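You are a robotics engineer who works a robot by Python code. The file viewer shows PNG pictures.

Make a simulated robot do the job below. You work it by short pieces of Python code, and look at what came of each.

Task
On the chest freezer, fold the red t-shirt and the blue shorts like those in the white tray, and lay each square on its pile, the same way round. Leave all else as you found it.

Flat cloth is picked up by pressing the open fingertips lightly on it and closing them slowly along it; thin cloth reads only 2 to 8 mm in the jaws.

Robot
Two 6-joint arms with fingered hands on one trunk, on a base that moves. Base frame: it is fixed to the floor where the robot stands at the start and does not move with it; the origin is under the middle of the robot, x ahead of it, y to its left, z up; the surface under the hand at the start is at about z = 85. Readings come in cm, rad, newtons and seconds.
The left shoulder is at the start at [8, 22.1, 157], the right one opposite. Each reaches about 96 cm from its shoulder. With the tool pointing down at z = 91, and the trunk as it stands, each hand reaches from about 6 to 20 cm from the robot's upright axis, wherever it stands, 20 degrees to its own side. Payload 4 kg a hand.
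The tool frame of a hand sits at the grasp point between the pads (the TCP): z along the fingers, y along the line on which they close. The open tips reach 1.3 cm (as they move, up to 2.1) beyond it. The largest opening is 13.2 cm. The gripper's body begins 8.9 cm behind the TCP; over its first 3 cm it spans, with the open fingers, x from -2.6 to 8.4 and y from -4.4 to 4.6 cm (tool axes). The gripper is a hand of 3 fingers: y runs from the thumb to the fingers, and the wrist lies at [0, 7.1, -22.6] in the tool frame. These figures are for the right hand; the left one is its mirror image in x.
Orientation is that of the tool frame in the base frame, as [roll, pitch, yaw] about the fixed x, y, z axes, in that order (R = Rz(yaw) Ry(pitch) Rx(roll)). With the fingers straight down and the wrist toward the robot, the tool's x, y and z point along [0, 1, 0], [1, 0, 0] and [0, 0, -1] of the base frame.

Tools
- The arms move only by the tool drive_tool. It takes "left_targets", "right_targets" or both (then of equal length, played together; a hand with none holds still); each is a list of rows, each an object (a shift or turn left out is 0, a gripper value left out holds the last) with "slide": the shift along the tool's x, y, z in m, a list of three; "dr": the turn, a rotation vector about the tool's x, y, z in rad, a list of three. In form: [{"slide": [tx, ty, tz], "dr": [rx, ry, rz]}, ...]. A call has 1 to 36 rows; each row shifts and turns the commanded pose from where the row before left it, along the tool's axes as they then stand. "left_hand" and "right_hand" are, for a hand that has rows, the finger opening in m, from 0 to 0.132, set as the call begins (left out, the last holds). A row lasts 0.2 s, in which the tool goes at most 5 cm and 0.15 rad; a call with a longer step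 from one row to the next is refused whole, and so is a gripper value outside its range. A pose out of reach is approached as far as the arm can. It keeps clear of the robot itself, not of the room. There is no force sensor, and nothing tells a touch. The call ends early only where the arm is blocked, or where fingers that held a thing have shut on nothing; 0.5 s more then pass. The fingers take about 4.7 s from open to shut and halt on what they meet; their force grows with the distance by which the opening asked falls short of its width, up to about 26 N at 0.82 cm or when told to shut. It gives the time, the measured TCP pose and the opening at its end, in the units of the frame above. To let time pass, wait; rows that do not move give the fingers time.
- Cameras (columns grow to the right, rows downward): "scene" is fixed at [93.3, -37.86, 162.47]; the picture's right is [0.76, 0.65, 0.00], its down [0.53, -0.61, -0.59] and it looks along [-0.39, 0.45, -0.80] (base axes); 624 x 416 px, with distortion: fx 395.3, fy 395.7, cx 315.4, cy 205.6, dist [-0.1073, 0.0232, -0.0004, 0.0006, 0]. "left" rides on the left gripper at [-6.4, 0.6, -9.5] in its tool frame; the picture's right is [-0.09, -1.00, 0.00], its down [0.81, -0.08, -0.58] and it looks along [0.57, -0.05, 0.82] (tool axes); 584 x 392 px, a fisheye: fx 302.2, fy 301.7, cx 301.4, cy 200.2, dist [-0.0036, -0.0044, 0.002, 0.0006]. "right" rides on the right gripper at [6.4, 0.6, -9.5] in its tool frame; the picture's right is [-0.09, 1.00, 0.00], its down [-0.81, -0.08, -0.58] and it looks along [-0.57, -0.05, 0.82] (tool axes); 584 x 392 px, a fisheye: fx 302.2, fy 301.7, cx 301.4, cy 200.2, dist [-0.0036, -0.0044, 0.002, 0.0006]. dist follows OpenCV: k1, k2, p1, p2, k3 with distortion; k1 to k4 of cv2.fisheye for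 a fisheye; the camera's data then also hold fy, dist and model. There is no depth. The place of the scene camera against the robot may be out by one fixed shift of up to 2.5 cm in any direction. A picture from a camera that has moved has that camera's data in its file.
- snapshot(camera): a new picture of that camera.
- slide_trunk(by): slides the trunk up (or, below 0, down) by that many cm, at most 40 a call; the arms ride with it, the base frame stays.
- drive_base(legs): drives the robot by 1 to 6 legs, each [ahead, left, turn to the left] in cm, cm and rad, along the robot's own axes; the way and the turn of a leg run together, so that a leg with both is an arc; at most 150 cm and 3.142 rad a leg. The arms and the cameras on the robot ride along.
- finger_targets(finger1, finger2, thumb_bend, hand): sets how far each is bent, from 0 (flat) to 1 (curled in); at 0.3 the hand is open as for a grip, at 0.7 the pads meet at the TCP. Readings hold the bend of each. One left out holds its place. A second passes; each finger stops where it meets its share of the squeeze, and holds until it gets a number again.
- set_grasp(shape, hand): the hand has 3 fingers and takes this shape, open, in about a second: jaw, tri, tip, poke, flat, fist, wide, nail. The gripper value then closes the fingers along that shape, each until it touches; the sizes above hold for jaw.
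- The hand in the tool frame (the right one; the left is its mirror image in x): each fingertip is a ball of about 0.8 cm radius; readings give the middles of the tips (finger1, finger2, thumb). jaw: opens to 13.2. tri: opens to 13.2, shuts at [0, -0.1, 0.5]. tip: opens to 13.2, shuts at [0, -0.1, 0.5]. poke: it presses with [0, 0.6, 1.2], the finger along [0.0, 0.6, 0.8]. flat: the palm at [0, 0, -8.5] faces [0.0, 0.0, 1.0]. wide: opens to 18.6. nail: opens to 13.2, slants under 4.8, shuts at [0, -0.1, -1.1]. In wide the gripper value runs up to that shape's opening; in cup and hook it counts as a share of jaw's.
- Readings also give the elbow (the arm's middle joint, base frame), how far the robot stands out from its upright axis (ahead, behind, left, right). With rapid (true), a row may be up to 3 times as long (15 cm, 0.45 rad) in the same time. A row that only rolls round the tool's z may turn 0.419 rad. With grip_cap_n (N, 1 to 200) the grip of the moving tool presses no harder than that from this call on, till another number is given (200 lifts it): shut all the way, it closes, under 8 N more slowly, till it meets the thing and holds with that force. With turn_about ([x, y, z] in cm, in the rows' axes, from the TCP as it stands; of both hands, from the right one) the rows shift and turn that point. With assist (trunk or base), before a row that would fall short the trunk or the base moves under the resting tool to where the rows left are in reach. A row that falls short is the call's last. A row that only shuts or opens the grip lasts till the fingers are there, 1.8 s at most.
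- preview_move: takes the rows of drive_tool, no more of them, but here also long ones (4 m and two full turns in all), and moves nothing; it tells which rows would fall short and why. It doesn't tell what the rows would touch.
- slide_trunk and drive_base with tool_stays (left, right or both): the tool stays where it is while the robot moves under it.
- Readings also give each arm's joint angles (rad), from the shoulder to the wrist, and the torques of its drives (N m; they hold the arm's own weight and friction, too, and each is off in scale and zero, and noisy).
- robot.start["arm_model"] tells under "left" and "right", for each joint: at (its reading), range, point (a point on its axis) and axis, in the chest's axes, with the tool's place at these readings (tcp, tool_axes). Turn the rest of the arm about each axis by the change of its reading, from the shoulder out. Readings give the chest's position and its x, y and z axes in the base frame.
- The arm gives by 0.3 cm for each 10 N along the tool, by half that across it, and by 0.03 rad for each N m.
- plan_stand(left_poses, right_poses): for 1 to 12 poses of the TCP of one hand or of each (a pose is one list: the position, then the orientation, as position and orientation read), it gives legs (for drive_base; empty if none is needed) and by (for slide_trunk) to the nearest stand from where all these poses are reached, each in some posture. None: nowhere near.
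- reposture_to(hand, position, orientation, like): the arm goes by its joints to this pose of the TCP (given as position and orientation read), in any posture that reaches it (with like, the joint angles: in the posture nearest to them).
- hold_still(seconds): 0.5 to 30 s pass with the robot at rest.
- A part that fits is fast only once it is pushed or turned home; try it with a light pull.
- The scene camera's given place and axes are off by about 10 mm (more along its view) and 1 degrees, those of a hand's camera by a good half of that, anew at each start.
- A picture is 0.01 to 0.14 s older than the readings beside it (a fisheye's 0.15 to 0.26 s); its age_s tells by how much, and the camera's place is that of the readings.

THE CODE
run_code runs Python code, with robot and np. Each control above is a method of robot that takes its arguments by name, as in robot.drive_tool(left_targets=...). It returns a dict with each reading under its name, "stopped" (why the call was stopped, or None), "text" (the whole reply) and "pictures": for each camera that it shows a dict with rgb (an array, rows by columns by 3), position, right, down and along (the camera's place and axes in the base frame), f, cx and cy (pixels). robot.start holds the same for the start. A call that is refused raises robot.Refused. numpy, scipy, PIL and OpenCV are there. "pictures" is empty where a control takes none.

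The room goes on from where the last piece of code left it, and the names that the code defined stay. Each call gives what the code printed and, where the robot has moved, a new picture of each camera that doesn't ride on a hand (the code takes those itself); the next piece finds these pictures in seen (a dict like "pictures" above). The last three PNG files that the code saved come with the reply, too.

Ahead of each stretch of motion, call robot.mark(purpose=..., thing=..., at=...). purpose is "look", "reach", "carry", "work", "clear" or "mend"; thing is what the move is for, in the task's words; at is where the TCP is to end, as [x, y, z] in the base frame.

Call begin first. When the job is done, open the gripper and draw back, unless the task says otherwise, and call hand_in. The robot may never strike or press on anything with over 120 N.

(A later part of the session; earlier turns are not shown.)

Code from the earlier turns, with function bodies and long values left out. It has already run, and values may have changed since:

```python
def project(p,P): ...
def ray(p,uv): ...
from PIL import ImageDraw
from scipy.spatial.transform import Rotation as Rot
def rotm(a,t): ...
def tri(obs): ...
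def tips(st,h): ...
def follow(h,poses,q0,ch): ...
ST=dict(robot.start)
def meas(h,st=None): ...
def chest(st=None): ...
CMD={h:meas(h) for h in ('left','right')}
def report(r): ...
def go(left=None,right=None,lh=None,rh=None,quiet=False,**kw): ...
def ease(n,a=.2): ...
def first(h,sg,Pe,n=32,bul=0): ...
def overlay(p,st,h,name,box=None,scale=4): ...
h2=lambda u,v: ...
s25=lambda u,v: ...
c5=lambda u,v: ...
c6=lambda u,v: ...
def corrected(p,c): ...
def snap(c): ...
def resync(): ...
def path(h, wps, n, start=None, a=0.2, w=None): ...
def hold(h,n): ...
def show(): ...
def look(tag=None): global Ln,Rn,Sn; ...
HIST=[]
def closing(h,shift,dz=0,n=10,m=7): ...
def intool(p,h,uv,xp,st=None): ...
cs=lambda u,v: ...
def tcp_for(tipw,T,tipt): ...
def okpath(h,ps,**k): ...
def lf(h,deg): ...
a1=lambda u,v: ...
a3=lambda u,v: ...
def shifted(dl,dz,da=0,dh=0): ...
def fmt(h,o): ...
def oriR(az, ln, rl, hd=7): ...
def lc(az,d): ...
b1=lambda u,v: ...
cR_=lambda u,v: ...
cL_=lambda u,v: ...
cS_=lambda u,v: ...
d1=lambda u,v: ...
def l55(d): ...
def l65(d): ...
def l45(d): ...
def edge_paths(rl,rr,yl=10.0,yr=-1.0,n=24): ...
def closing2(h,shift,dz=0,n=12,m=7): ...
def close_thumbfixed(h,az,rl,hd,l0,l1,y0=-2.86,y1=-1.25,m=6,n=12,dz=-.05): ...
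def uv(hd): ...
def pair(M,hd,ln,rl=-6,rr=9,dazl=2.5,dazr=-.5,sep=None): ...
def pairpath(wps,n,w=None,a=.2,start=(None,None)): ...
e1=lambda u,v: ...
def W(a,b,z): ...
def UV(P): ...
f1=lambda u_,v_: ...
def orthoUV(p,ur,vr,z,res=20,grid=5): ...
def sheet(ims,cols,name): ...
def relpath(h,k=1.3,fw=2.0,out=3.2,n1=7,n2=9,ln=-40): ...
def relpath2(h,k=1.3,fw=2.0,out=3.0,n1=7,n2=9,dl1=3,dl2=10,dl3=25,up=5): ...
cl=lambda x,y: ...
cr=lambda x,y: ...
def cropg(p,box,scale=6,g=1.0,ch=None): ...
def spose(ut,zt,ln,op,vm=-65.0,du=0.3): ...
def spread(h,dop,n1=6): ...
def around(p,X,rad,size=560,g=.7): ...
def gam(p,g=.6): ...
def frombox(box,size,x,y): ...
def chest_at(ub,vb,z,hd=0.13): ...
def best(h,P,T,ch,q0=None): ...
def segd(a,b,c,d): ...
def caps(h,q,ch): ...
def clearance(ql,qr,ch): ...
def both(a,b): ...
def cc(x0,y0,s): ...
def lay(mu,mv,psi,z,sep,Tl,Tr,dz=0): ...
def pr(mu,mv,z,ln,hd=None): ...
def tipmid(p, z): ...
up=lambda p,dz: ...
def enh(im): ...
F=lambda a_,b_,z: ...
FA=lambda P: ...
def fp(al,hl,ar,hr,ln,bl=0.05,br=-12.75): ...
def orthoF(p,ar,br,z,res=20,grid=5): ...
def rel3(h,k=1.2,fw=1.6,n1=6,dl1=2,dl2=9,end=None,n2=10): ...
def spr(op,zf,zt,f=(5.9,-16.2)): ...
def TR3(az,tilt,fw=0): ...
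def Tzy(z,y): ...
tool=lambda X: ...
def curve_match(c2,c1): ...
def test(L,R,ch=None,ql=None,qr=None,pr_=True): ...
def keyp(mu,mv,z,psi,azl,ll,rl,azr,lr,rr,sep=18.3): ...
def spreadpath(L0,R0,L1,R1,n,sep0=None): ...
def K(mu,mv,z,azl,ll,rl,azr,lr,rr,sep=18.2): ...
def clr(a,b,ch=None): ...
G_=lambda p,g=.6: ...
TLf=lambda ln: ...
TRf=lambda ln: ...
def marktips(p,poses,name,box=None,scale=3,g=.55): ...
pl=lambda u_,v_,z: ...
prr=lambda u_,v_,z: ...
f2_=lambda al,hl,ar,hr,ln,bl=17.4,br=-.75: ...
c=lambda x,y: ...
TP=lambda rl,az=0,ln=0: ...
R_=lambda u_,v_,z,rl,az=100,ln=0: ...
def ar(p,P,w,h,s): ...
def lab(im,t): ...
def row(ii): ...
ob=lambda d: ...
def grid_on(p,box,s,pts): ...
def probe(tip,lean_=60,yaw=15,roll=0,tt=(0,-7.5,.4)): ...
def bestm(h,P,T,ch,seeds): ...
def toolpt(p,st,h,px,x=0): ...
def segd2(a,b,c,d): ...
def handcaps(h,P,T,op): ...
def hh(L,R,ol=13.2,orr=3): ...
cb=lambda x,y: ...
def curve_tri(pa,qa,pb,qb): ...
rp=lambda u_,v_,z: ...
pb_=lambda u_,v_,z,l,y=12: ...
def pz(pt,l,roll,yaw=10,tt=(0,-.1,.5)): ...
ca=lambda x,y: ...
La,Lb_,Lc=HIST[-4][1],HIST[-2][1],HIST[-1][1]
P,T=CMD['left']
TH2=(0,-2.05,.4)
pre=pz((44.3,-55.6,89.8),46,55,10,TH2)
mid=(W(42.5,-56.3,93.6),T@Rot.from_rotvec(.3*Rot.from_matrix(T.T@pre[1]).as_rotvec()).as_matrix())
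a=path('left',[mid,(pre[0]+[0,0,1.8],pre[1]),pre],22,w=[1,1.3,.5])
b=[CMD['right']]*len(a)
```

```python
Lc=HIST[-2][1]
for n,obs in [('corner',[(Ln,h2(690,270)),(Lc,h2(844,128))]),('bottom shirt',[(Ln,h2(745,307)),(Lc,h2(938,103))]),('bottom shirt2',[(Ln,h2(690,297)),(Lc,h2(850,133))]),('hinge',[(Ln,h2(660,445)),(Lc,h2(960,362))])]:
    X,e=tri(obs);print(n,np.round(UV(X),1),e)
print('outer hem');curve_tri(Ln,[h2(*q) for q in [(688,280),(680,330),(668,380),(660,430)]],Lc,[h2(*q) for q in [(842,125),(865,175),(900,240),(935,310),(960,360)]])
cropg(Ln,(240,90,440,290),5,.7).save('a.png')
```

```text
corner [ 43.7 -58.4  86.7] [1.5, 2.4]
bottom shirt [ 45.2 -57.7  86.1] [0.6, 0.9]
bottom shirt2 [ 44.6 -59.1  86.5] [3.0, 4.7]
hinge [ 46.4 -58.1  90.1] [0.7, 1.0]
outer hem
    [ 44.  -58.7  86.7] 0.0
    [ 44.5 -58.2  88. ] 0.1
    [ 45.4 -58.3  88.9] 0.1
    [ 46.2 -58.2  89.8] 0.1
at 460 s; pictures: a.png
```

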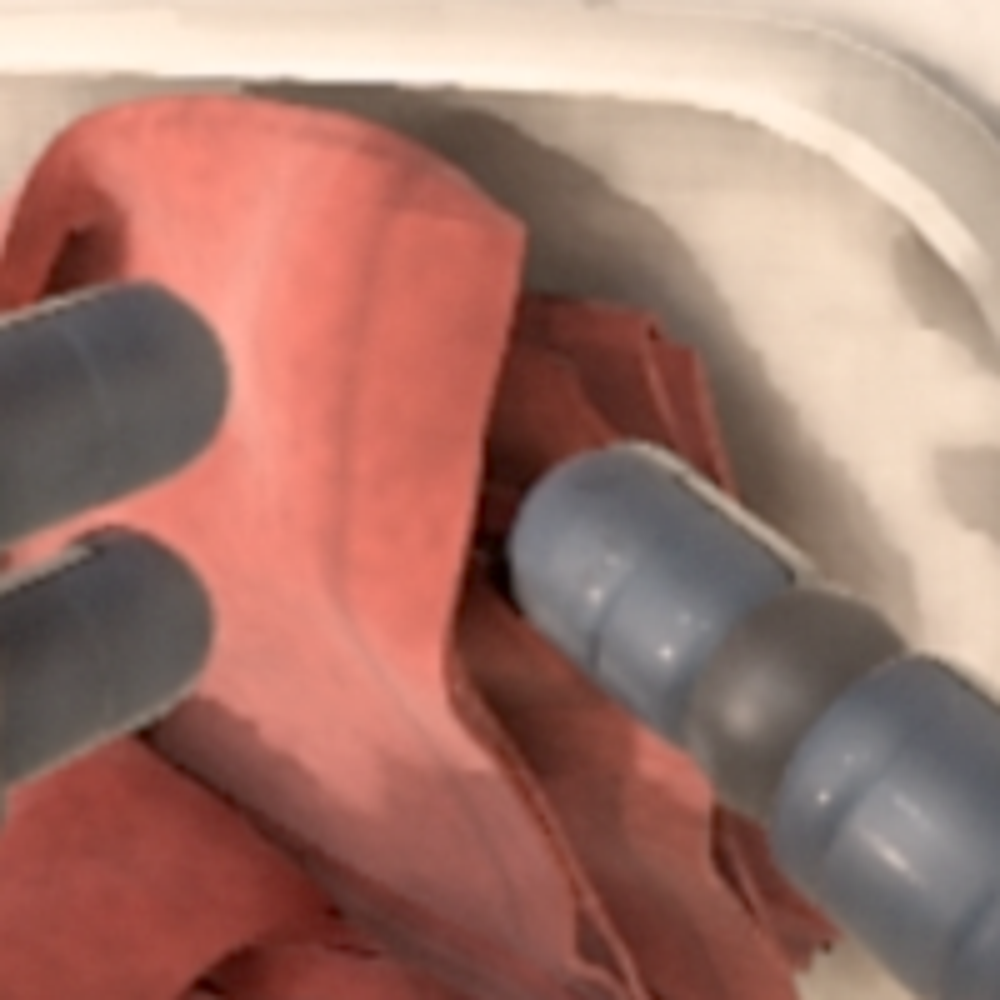

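```python
q_=lambda u_,v_,z:pz((u_,v_,z),46,55,10,TH2)
a=path('left',[q_(44.6,-57.0,87.8),q_(44.75,-58.0,87.15),q_(44.5,-59.2,87.25),q_(44.1,-59.7,87.8)],13,w=[2.5,1.5,1.6,1.3])
b=[CMD['right']]*len(a);print(min(hh(x,y,2.4,0) for x,y in zip(a,b)))
print([np.round(UV(a[-1][0]+a[-1][1]@np.array(t)),1) for t in ST['left_fingertips']])
if both(a,b):
    robot.mark(purpose='mend',thing='red t-shirt (pinch the hem corner)',at=list(map(float,a[-1][0])))
    go(left=a);look();cropg(Ln,(240,90,440,290),4,.7).save('a.png')
    go(left=closing('left',-1.2,0,7,5),lh=0,grip_cap_n=8);show();look();print(np.round([UV(t) for t in tips(ST,'left')],1))
```

```text
(2.4, 'f0', 'f0')
[array([ 41.2, -62.2,  89.6]), array([ 43.3, -62.7,  90.6]), array([ 44.1, -59.7,  87.8])]
left n 13 maxerr 0.000 margin 0.74 j4 row0 step 0.6cm 0.000rad dq 0.03 qend [-0.89 -0.08  0.    1.43 -0.28 -1.01 -0.84]
right n 13 maxerr 0.000 margin 0.31 j4 row0 step 0.0cm 0.000rad dq 0.00 qend [-0.17 -0.49  0.    2.01 -0.38 -0.61 -2.5 ]
clearance (np.float64(3.3), 'knuckles', 'knuckles')
t 463.0 stopped None
  left [ 51.08 -54.46  89.25] err [ 0.14 -0.1  -0.04] rot 0.003 open 2.55
  right [ 56.72 -57.05  97.66] err [ 0.05 -0.01 -0.14] rot 0.005 open 0.0
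t 465.7 stopped None
  left [ 51.43 -53.63  88.59] err [ 0.04 -0.13  0.01] rot 0.003 open 0.0
  right [ 56.72 -57.05  97.66] err [ 0.05 -0.01 -0.14] rot 0.005 open 0.0
left [[-1.17, 0.38, 0.55], [1.23, 0.35, 0.74], [-0.04, -0.83, 0.52]] [0.71, 0.71, 0.7] [-0.38, 5.68, -0.82, 9.02, -0.21, 0.21, 0.02] tipz [87.95 88.79 87.72]
right [[1.22, 0.46, 0.75], [-1.24, 0.59, 0.5], [-0.01, -0.98, 0.51]] [0.71, 0.7, 0.7] [0.74, -2.19, -0.62, 8.06, -0.15, 0.7, 0.11] tipz [96.65 97.21 97.42]
[[ 42.5 -60.5  87.9]
 [ 44.7 -61.2  88.8]
 [ 44.1 -59.9  87.7]]
at 466 s; pictures: scene, a.png, left.png, right.png
```

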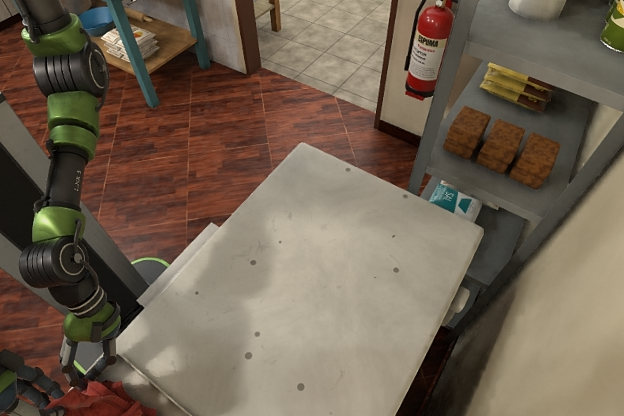

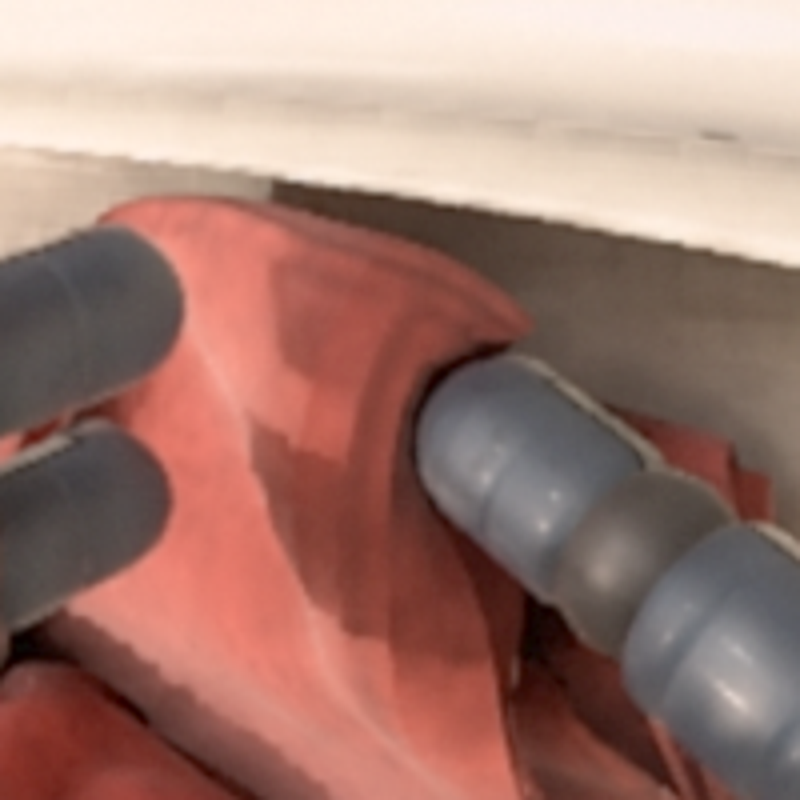

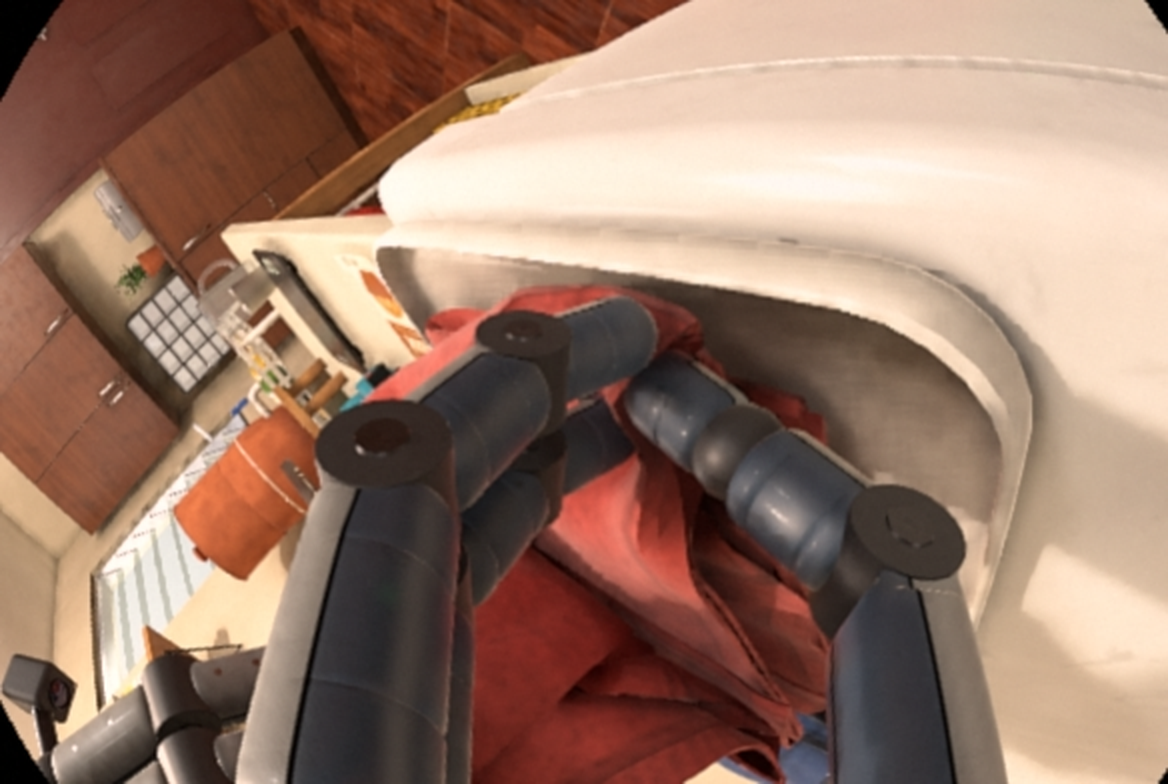

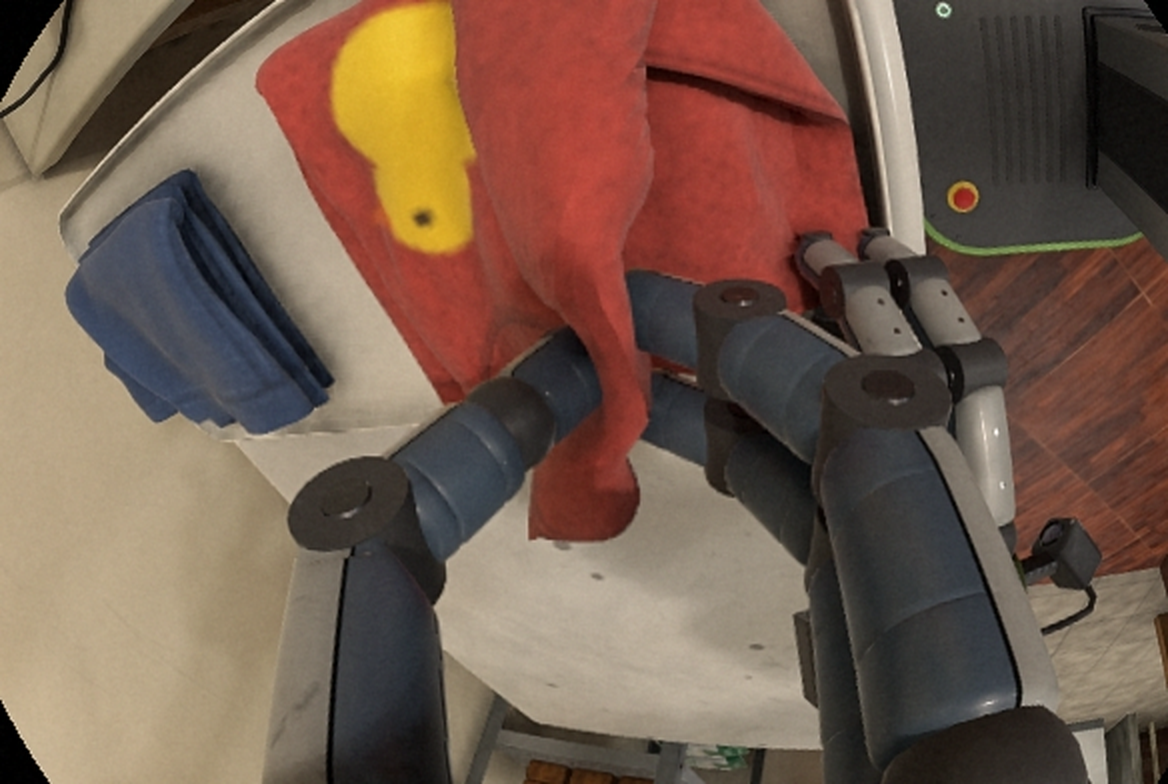

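```python
look()
show()
```

```text
left [[-1.17, 0.38, 0.55], [1.23, 0.35, 0.74], [-0.04, -0.83, 0.52]] [0.71, 0.71, 0.7] [-0.38, 5.68, -0.82, 9.02, -0.21, 0.21, 0.02] tipz [87.95 88.79 87.72]
right [[1.22, 0.46, 0.75], [-1.24, 0.59, 0.5], [-0.01, -0.98, 0.51]] [0.71, 0.7, 0.7] [0.74, -2.19, -0.62, 8.06, -0.15, 0.7, 0.11] tipz [96.65 97.21 97.42]
at 466 s; pictures: left.png, right.png
```

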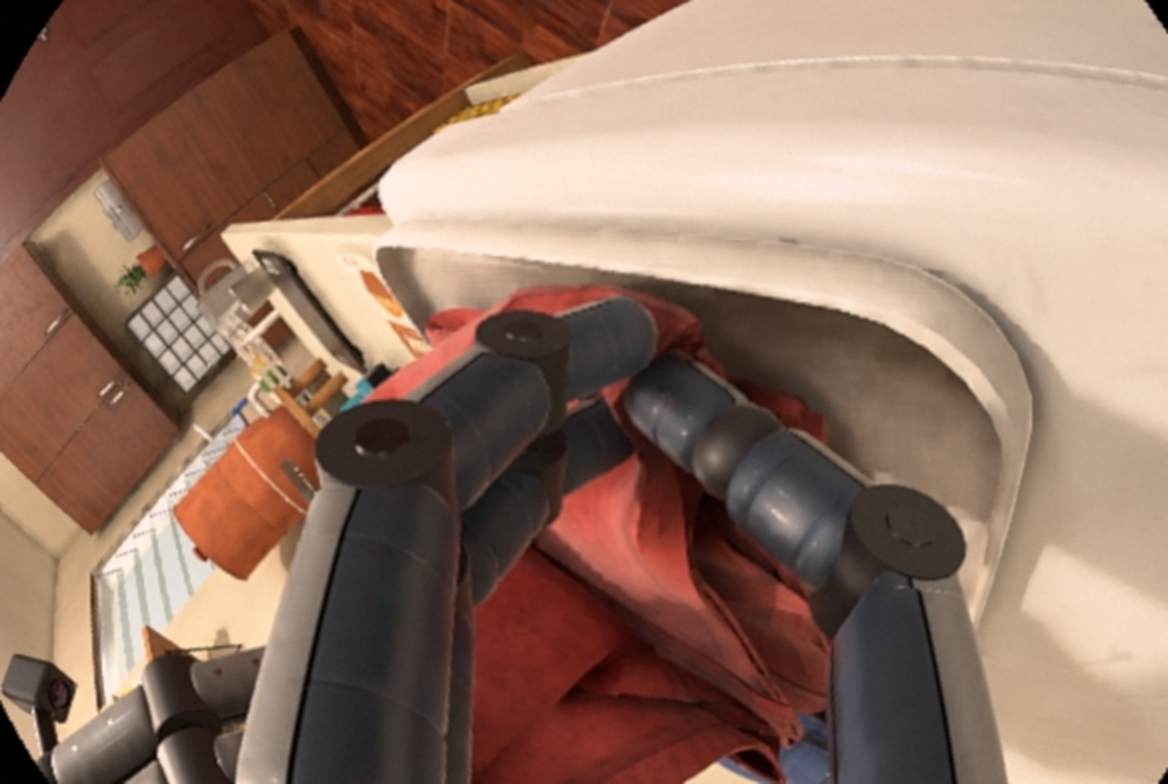

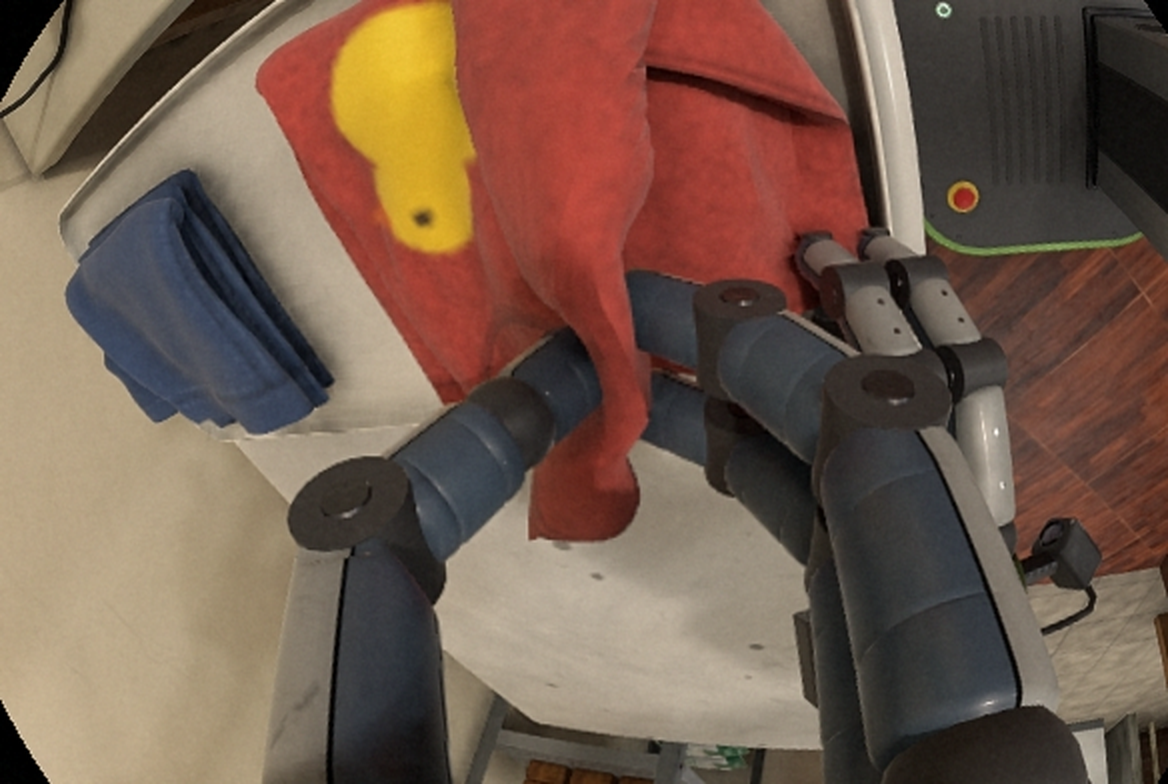

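```python
q=project(Sn,np.array([W(46,-60,90)]));print(q)
cx_,cy_=q[0].astype(int)
cropg(Sn,(max(cx_-70,0),max(cy_-70,0),cx_+90,cy_+60),7,0.8).save('a.png')
cropg(Ln,(220,120,430,392),4,0.7).save('b.png')
for h in('left','right'):
    print(h,UV(CMD[h][0]),UV(meas(h)[0]),ST[h+'_opening'] if h+'_opening' in ST else None,[UV(t).round(1) for t in tips(ST,h)])
print([k for k in ST])
```

```text
[[ 89.23 383.95]]
left [ 43.65 -59.98  88.58] [ 43.68 -60.11  88.59] 0.0 [array([ 42.5, -60.5,  87.9]), array([ 44.7, -61.2,  88.8]), array([ 44.1, -59.9,  87.7])]
right [ 48.4 -64.2  97.8] [ 48.45 -64.22  97.66] 0.0 [array([ 48. , -65.2,  96.7]), array([ 48.3, -62.8,  97.2]), array([ 49.5, -64.4,  97.4])]
['stopped', 'text', 'clock', 'left_position', 'left_orientation', 'left_opening', 'left_shape', 'left_bend', 'left_fingertips', 'left_joint angles', 'left_joint torques', 'left_elbow', 'right_position', 'right_orientation', 'right_opening', 'right_shape', 'right_bend', 'right_fingertips', 'right_joint angles', 'right_joint torques', 'right_elbow', 'trunk travel left (down, up)', 'robot x, y, heading', 'stands out', 'chest position', 'chest axes', 'pictures', 'arm_model', "left joints allow a turn about the tool's z of", "right joints allow a turn about the tool's z of", 'stopped in row 5 (left hand)', 'stopped in leg 1', 'stopped in row 5 (right hand)']
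at 466 s; pictures: a.png, b.png
```

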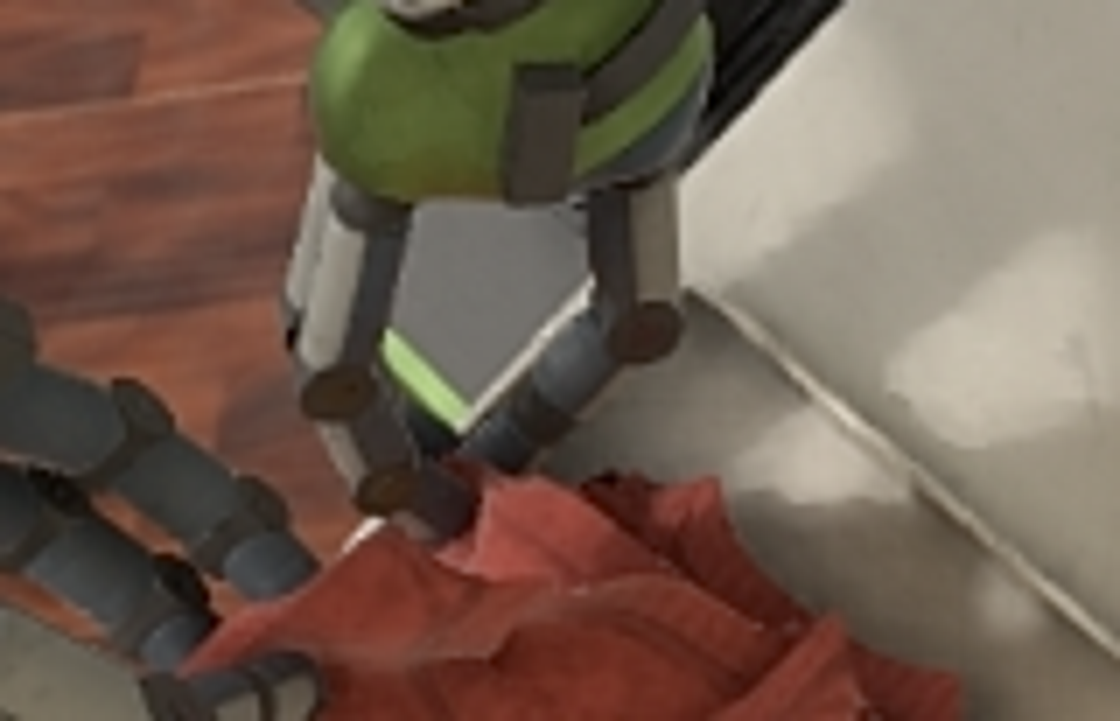

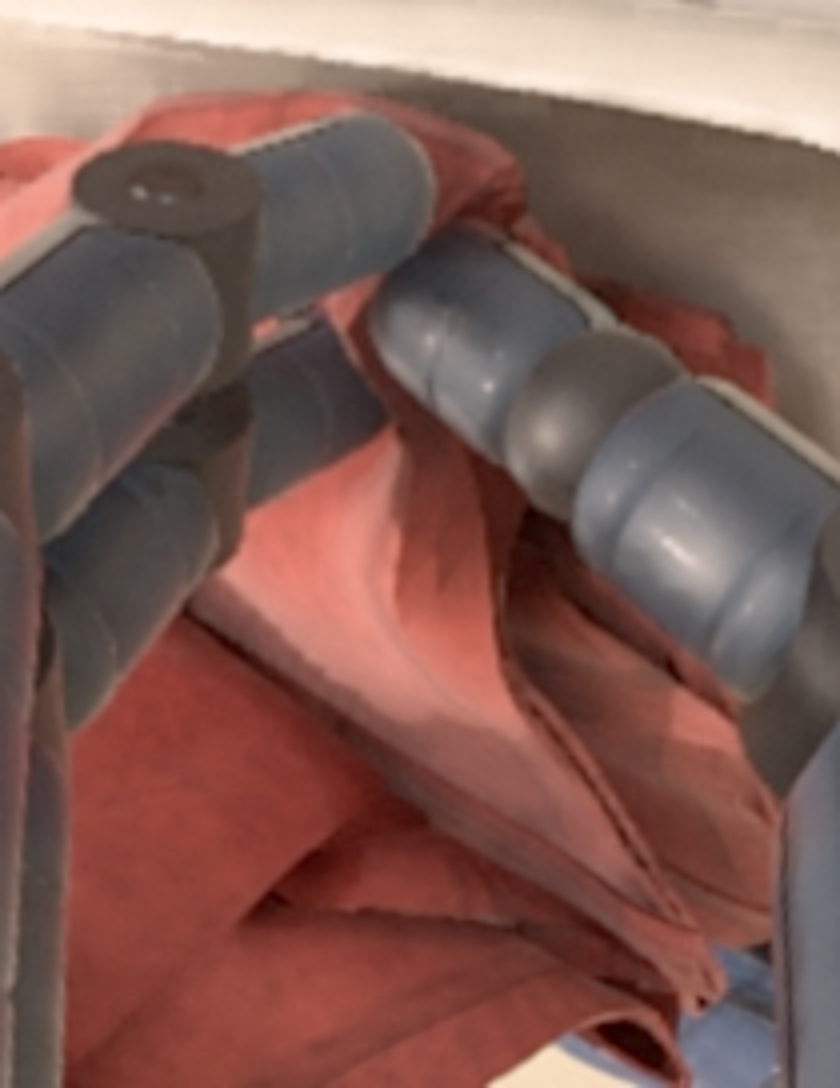

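```python
P,T=CMD['left'];pp=UV(P+T@np.array([0,-.1,.5]));print(pp)
print(pz(pp,46,55,10)[0]-P, np.degrees(np.linalg.norm(Rot.from_matrix(pz(pp,46,55,10)[1].T@T).as_rotvec())))
wps=[pz((43.5,-60.1,89.8),46,68,10),pz((44.3,-59.9,92),48,98,10),pz((46.5,-59.8,93.2),50,130,10),pz((49.1,-59.8,92.0),52,162,10)]
a=path('left',wps,22);b=[CMD['right']]*22
print(both(a,b))
for p in a[::2]+[a[-1]]: print(UV(p[0]).round(1),hh(p,CMD['right'],0,0))
```

```text
[ 43.76 -60.27  88.17]
[0. 0. 0.] 8.339147759686877e-15
left n 22 maxerr 0.000 margin 0.42 j6 row17 step 0.6cm 0.106rad dq 0.07 qend [-0.46  0.15  0.    1.12  0.85 -1.58 -0.12]
right n 22 maxerr 0.000 margin 0.31 j4 row0 step 0.0cm 0.000rad dq 0.00 qend [-0.17 -0.49  0.    2.01 -0.38 -0.61 -2.5 ]
clearance (np.float64(2.0), 'knuckles', 'knuckles')
True
[ 43.6 -60.   88.7] (3.4, 'f0', 'f0')
[ 43.5 -59.9  89.4] (2.6, 'f0', 'f0')
[ 43.4 -59.8  90.6] (1.5, 'f0', 'f0')
[ 43.7 -59.7  91.6] (0.9, 'f0', 'f0')
[ 44.2 -59.6  92.3] (0.5, 'f0', 'f2')
[ 44.8 -59.5  92.9] (0.9, 'f0', 'f2')
[ 45.8 -59.5  93.4] (1.2, 'f1', 'f2')
[ 46.7 -59.5  93.6] (0.9, 'f1', 'f2')
[ 47.7 -59.4  93.3] (1.1, 'f1', 'f2')
[ 48.6 -59.4  92.8] (2.0, 'f1', 'f2')
[ 49.1 -59.4  92.4] (2.5, 'f1', 'f2')
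[ 49.1 -59.4  92.3] (2.6, 'f1', 'f2')
at 466 s; pictures: none, as the robot has not moved
```

```python
robot.mark(purpose='mend',thing='red t-shirt hem corner',at=[float(x) for x in wps[-1][0]])
a=path('left',wps[:2],10)
print(both(a,[CMD['right']]*10))
r=go(left=a)
look();show()
q=project(Sn,np.array([W(46,-60,90)]));cx_,cy_=q[0].astype(int)
cropg(Sn,(max(cx_-70,0),max(cy_-70,0),cx_+90,416),7,0.8).save('a.png')
```

```text
left n 10 maxerr 0.000 margin 0.61 j6 row9 step 0.7cm 0.094rad dq 0.07 qend [-0.72 -0.04  0.    1.49  0.16 -1.4  -0.59]
right n 10 maxerr 0.000 margin 0.31 j4 row0 step 0.0cm 0.000rad dq 0.00 qend [-0.17 -0.49  0.    2.01 -0.38 -0.61 -2.5 ]
clearance (np.float64(1.9), 'knuckles', 'knuckles')
True
t 468.1 stopped None
  left [ 51.95 -53.13  92.43] err [ 0.01 -0.09  0.02] rot 0.007 open 0.0
  right [ 56.74 -57.04  97.65] err [ 0.07 -0.   -0.15] rot 0.005 open 0.0
left [[-1.17, 0.38, 0.55], [1.22, 0.28, 0.69], [-0.04, -0.83, 0.52]] [0.71, 0.71, 0.7] [0.72, 7.62, -0.56, 8.32, 0.25, 0.05, -0.05] tipz [92.45 92.05 91.48]
right [[1.22, 0.46, 0.75], [-1.24, 0.59, 0.5], [-0.01, -0.98, 0.51]] [0.71, 0.7, 0.7] [0.42, -1.6, -1.65, 8.39, -0.13, 0.79, 0.21] tipz [96.64 97.2  97.41]
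at 468 s; pictures: scene, left.png, right.png, a.png
```

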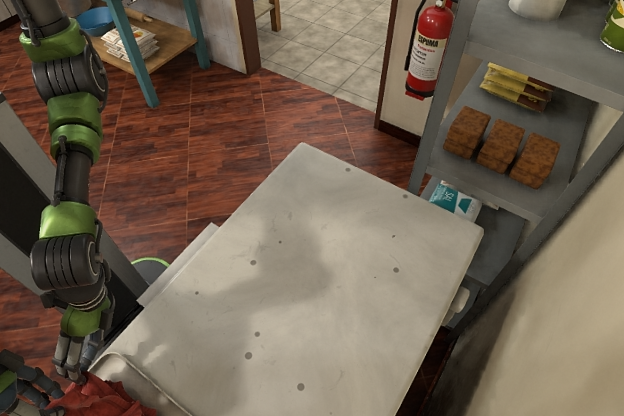

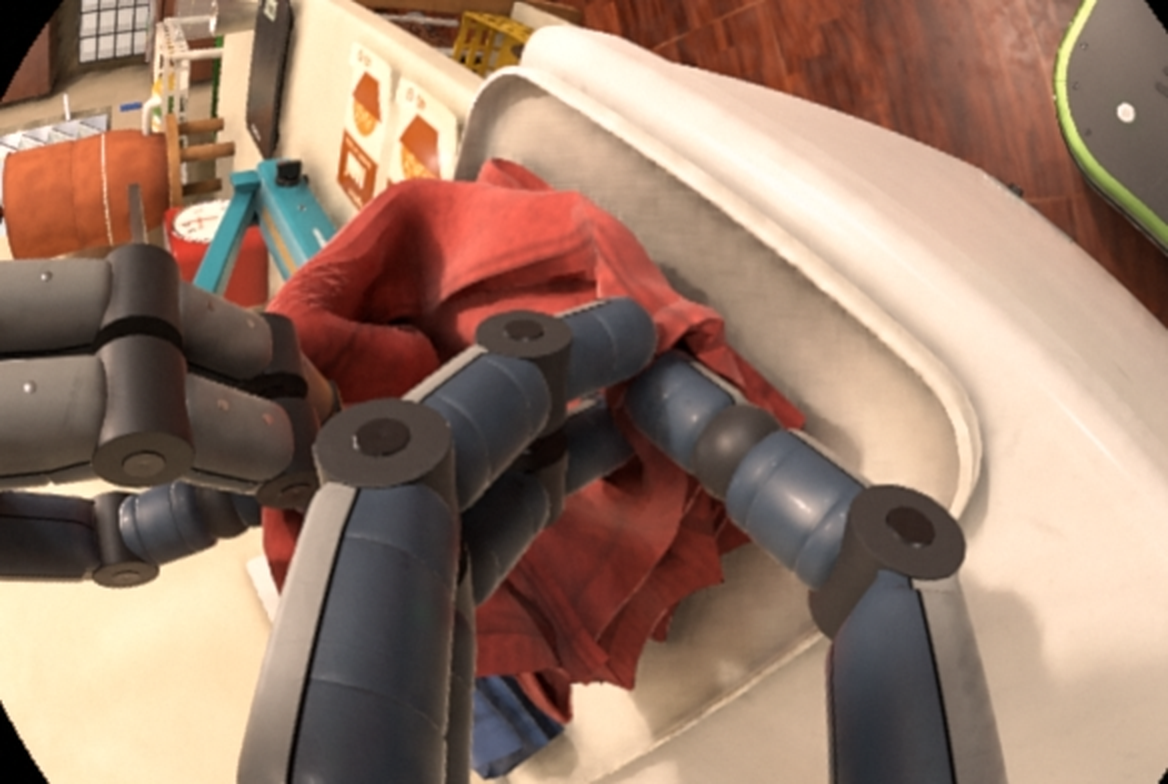

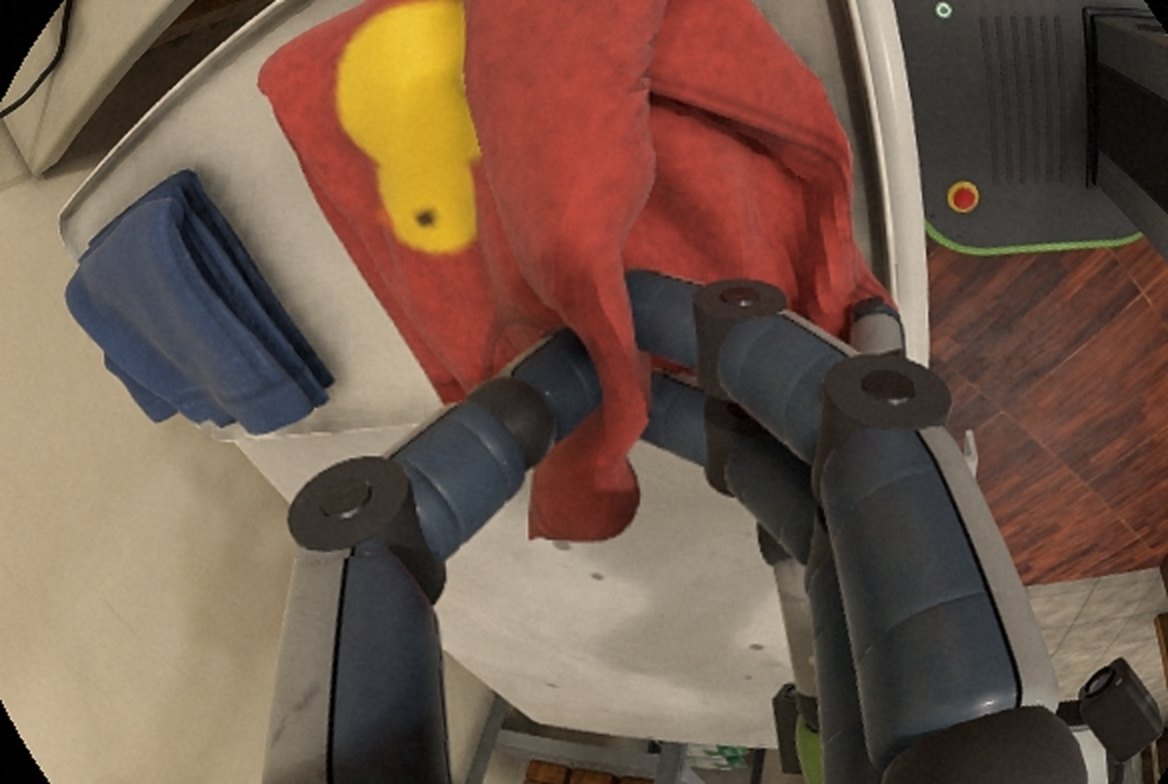

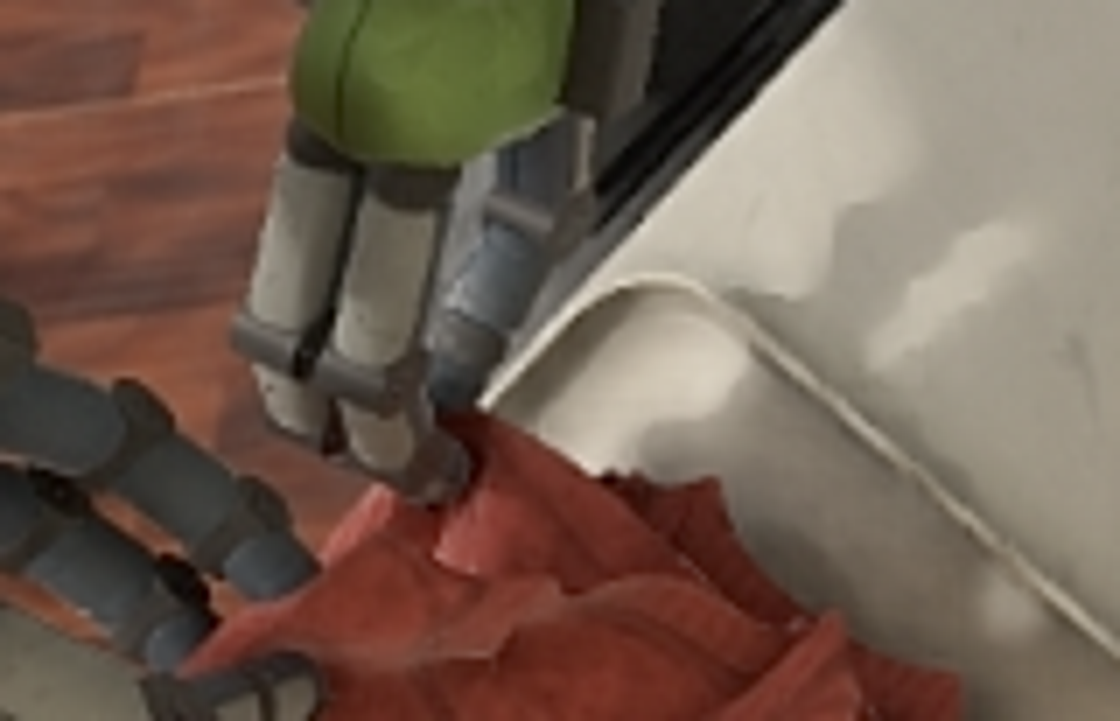

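```python
cropg(Ln,(120,60,430,370),3,0.8).save('a.png')
cropg(Rn,(290,0,480,200),5,0.8).save('b.png')
im=cropg(Ln,(0,0,584,392),2,0.8);d=ImageDraw.Draw(im)
for U_ in (44,46,48,50):
    for V_ in (-58,-61,-64,-67,-70,-73):
        x,y=project(Ln,np.array([W(U_,V_,90)]))[0]*2
        d.ellipse([x-3,y-3,x+3,y+3],fill=(0,255,0));d.text((x+4,y-4),f'{U_},{-V_}',fill=(255,255,255))
im.save('c.png')
```

```text
at 468 s; pictures: a.png, b.png, c.png
```

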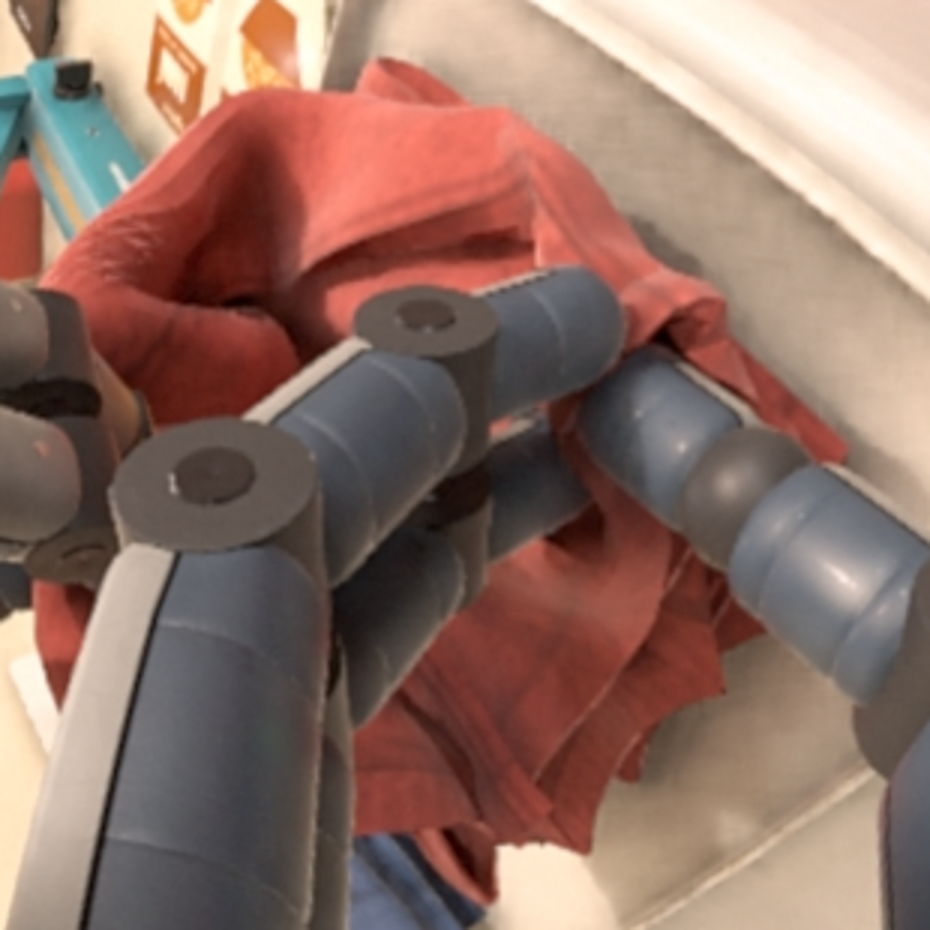

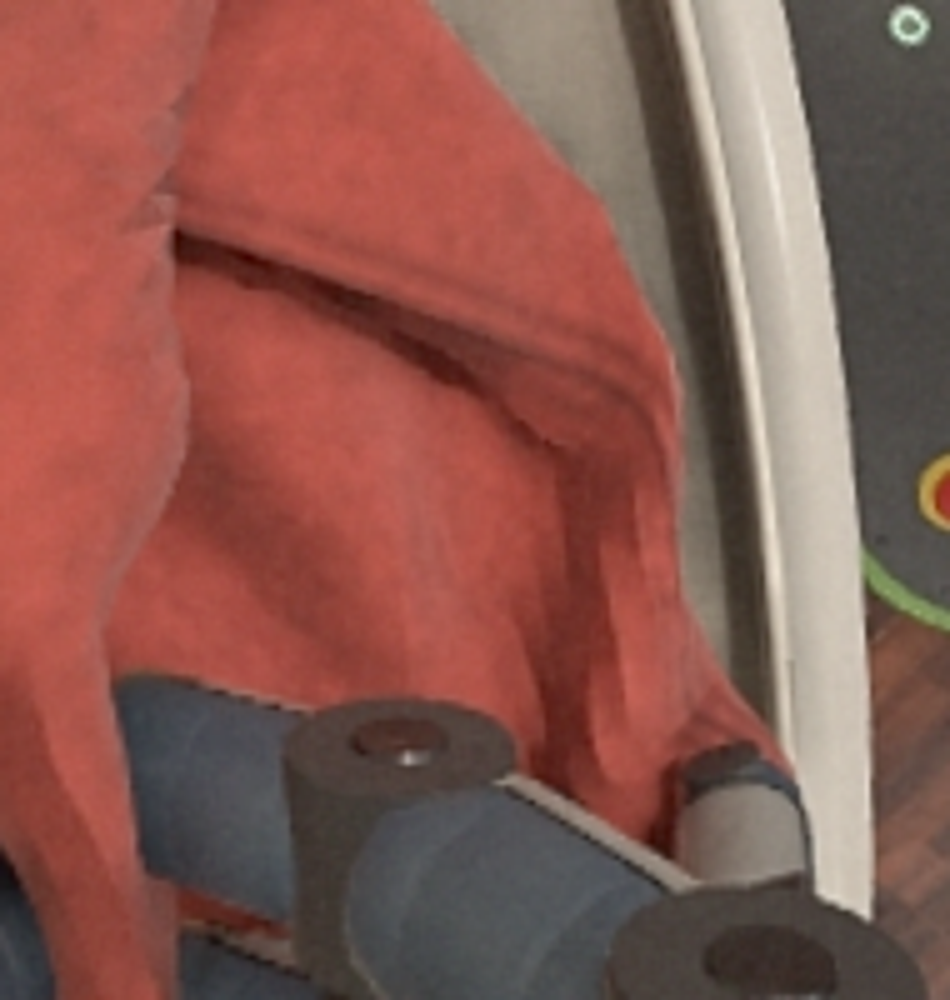

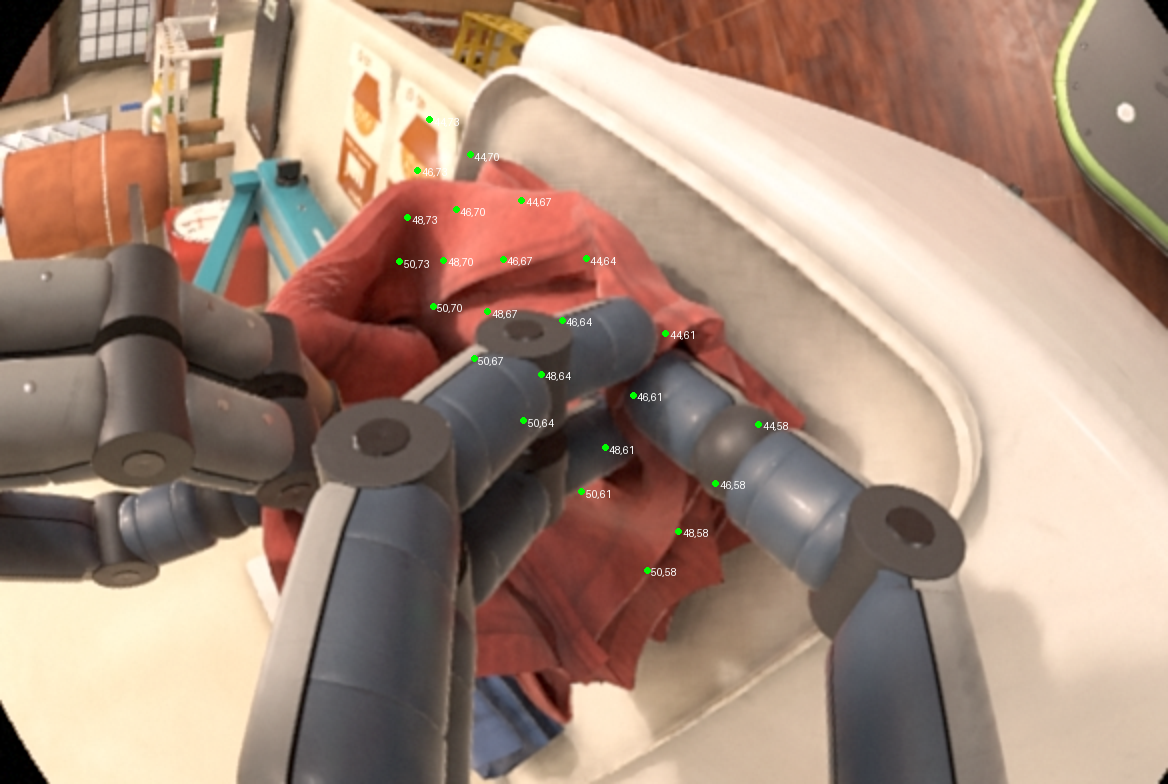

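```python
for le,ro,yw in [(52,165,10),(52,180,10),(52,195,10),(46,195,10),(46,210,10),(40,210,10),(40,225,10),(46,200,20),(46,200,0)]:
    w2=[pz((46.5,-59.8,93.2),49,98+(ro-98)*.4,10),pz((49.2,-59.8,92.1),le,ro,yw)]
    a=path('left',w2,18);print(le,ro,yw)
    print(both(a,[CMD['right']]*18),min(hh(p,CMD['right'],0,0) for p in a),hh(a[-1],CMD['right'],0,0))
```

```text
52 165 10
left n 18 maxerr 0.000 margin 0.41 j6 row12 step 0.5cm 0.081rad dq 0.05 qend [-0.46  0.15  0.    1.11  0.88 -1.58 -0.09]
right n 18 maxerr 0.000 margin 0.31 j4 row0 step 0.0cm 0.000rad dq 0.00 qend [-0.17 -0.49  0.    2.01 -0.38 -0.61 -2.5 ]
clearance (np.float64(2.3), 'knuckles', 'knuckles')
True (0.6, 'f0', 'f2') (2.7, 'f1', 'f2')
52 180 10
left n 18 maxerr 0.000 margin 0.40 j6 row11 step 0.5cm 0.100rad dq 0.06 qend [-0.43  0.16  0.    1.06  1.04 -1.58  0.06]
right n 18 maxerr 0.000 margin 0.31 j4 row0 step 0.0cm 0.000rad dq 0.00 qend [-0.17 -0.49  0.    2.01 -0.38 -0.61 -2.5 ]
clearance (np.float64(2.3), 'knuckles', 'knuckles')
True (0.6, 'f0', 'f2') (3.0, 'f1', 'f2')
52 195 10
left n 18 maxerr 0.000 margin 0.39 j6 row10 step 0.5cm 0.118rad dq 0.07 qend [-0.41  0.16  0.    1.01  1.2  -1.55  0.21]
right n 18 maxerr 0.000 margin 0.31 j4 row0 step 0.0cm 0.000rad dq 0.00 qend [-0.17 -0.49  0.    2.01 -0.38 -0.61 -2.5 ]
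clearance (np.float64(2.3), 'knuckles', 'knuckles')
True (0.6, 'f0', 'f2') (3.0, 'thumb', 'f2')
46 195 10
left n 18 maxerr 0.000 margin 0.39 j6 row10 step 0.5cm 0.118rad dq 0.07 qend [-0.44  0.15  0.    1.08  1.13 -1.55  0.35]
right n 18 maxerr 0.000 margin 0.31 j4 row0 step 0.0cm 0.000rad dq 0.00 qend [-0.17 -0.49  0.    2.01 -0.38 -0.61 -2.5 ]
clearance (np.float64(2.3), 'knuckles', 'knuckles')
True (0.6, 'f0', 'f2') (2.7, 'thumb', 'f2')
46 210 10
left n 18 maxerr 0.000 margin 0.39 j6 row9 step 0.5cm 0.136rad dq 0.08 qend [-0.43  0.13  0.    1.07  1.28 -1.48  0.5 ]
right n 18 maxerr 0.000 margin 0.31 j4 row0 step 0.0cm 0.000rad dq 0.00 qend [-0.17 -0.49  0.    2.01 -0.38 -0.61 -2.5 ]
clearance (np.float64(2.3), 'knuckles', 'knuckles')
True (0.6, 'f0', 'f2') (2.2, 'thumb', 'f2')
40 210 10
left n 18 maxerr 0.000 margin 0.39 j6 row9 step 0.5cm 0.136rad dq 0.10 qend [-0.46  0.13  0.    1.13  1.2  -1.46  0.64]
right n 18 maxerr 0.000 margin 0.31 j4 row0 step 0.0cm 0.000rad dq 0.00 qend [-0.17 -0.49  0.    2.01 -0.38 -0.61 -2.5 ]
clearance (np.float64(2.0), 'cam', 'body')
True (0.6, 'f0', 'f2') (1.9, 'thumb', 'f2')
40 225 10
left n 18 maxerr 0.000 margin 0.39 j6 row7 step 0.5cm 0.154rad dq 0.11 qend [-0.45  0.1   0.    1.15  1.33 -1.35  0.79]
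right n 18 maxerr 0.000 margin 0.31 j4 row0 step 0.0cm 0.000rad dq 0.00 qend [-0.17 -0.49  0.    2.01 -0.38 -0.61 -2.5 ]
clearance (np.float64(2.0), 'knuckles', 'tips')
True (0.6, 'f0', 'f2') (1.2, 'thumb0', 'f2')
46 200 20
left n 18 maxerr 0.000 margin 0.41 j6 row7 step 0.5cm 0.132rad dq 0.08 qend [-0.47  0.05  0.    1.19  1.24 -1.35  0.49]
right n 18 maxerr 0.000 margin 0.31 j4 row0 step 0.0cm 0.000rad dq 0.00 qend [-0.17 -0.49  0.    2.01 -0.38 -0.61 -2.5 ]
clearance (np.float64(2.3), 'knuckles', 'knuckles')
True (0.6, 'f0', 'f2') (2.3, 'thumb', 'f2')
46 200 0
left n 18 maxerr 0.000 margin 0.32 j6 row13 step 0.4cm 0.116rad dq 0.07 qend [-0.42  0.26  0.    0.92  1.11 -1.67  0.29]
right n 18 maxerr 0.000 margin 0.31 j4 row0 step 0.0cm 0.000rad dq 0.00 qend [-0.17 -0.49  0.    2.01 -0.38 -0.61 -2.5 ]
clearance (np.float64(2.3), 'cam', 'body')
True (0.6, 'f0', 'f2') (2.8, 'thumb', 'f2')
at 468 s; pictures: none, as the robot has not moved
```

```python
w2=[pz((46.5,-59.7,93.1),50,138,10),pz((49.2,-59.7,92.25),52,200,10)]
a=path('left',w2,17)
print(both(a,[CMD['right']]*17),min(hh(p,CMD['right'],0,0) for p in a))
robot.mark(purpose='mend',thing='red t-shirt hem corner',at=[float(x) for x in w2[-1][0]])
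r=go(left=a)
look();show()
q=project(Sn,np.array([W(46,-60,90)]));cx_,cy_=q[0].astype(int)
cropg(Sn,(max(cx_-70,0),max(cy_-70,0),cx_+90,416),7,0.8).save('a.png')
```

```text
left n 17 maxerr 0.000 margin 0.40 j6 row9 step 0.5cm 0.131rad dq 0.08 qend [-0.4   0.15  0.    1.01  1.26 -1.54  0.26]
right n 17 maxerr 0.000 margin 0.31 j4 row0 step 0.0cm 0.000rad dq 0.00 qend [-0.17 -0.49  0.    2.01 -0.38 -0.61 -2.5 ]
clearance (np.float64(2.3), 'knuckles', 'knuckles')
True (0.6, 'f0', 'f2')
t 471.9 stopped None
  left [ 56.83 -52.16  92.53] err [ 0.02 -0.11 -0.  ] rot 0.003 open 0.0
  right [ 56.74 -57.06  97.67] err [ 0.07 -0.02 -0.13] rot 0.005 open 0.0
left [[-1.17, 0.38, 0.55], [1.22, 0.28, 0.69], [-0.04, -0.83, 0.52]] [0.71, 0.71, 0.7] [0.85, 10.45, -0.72, 7.8, 0.86, -0.5, -0.17] tipz [92.95 91.13 92.46]
right [[1.22, 0.46, 0.75], [-1.24, 0.59, 0.5], [-0.01, -0.98, 0.51]] [0.71, 0.7, 0.7] [0.5, -1.41, -1.3, 8.12, -0.16, 0.66, 0.18] tipz [96.66 97.22 97.43]
at 472 s; pictures: scene, left.png, right.png, a.png
```

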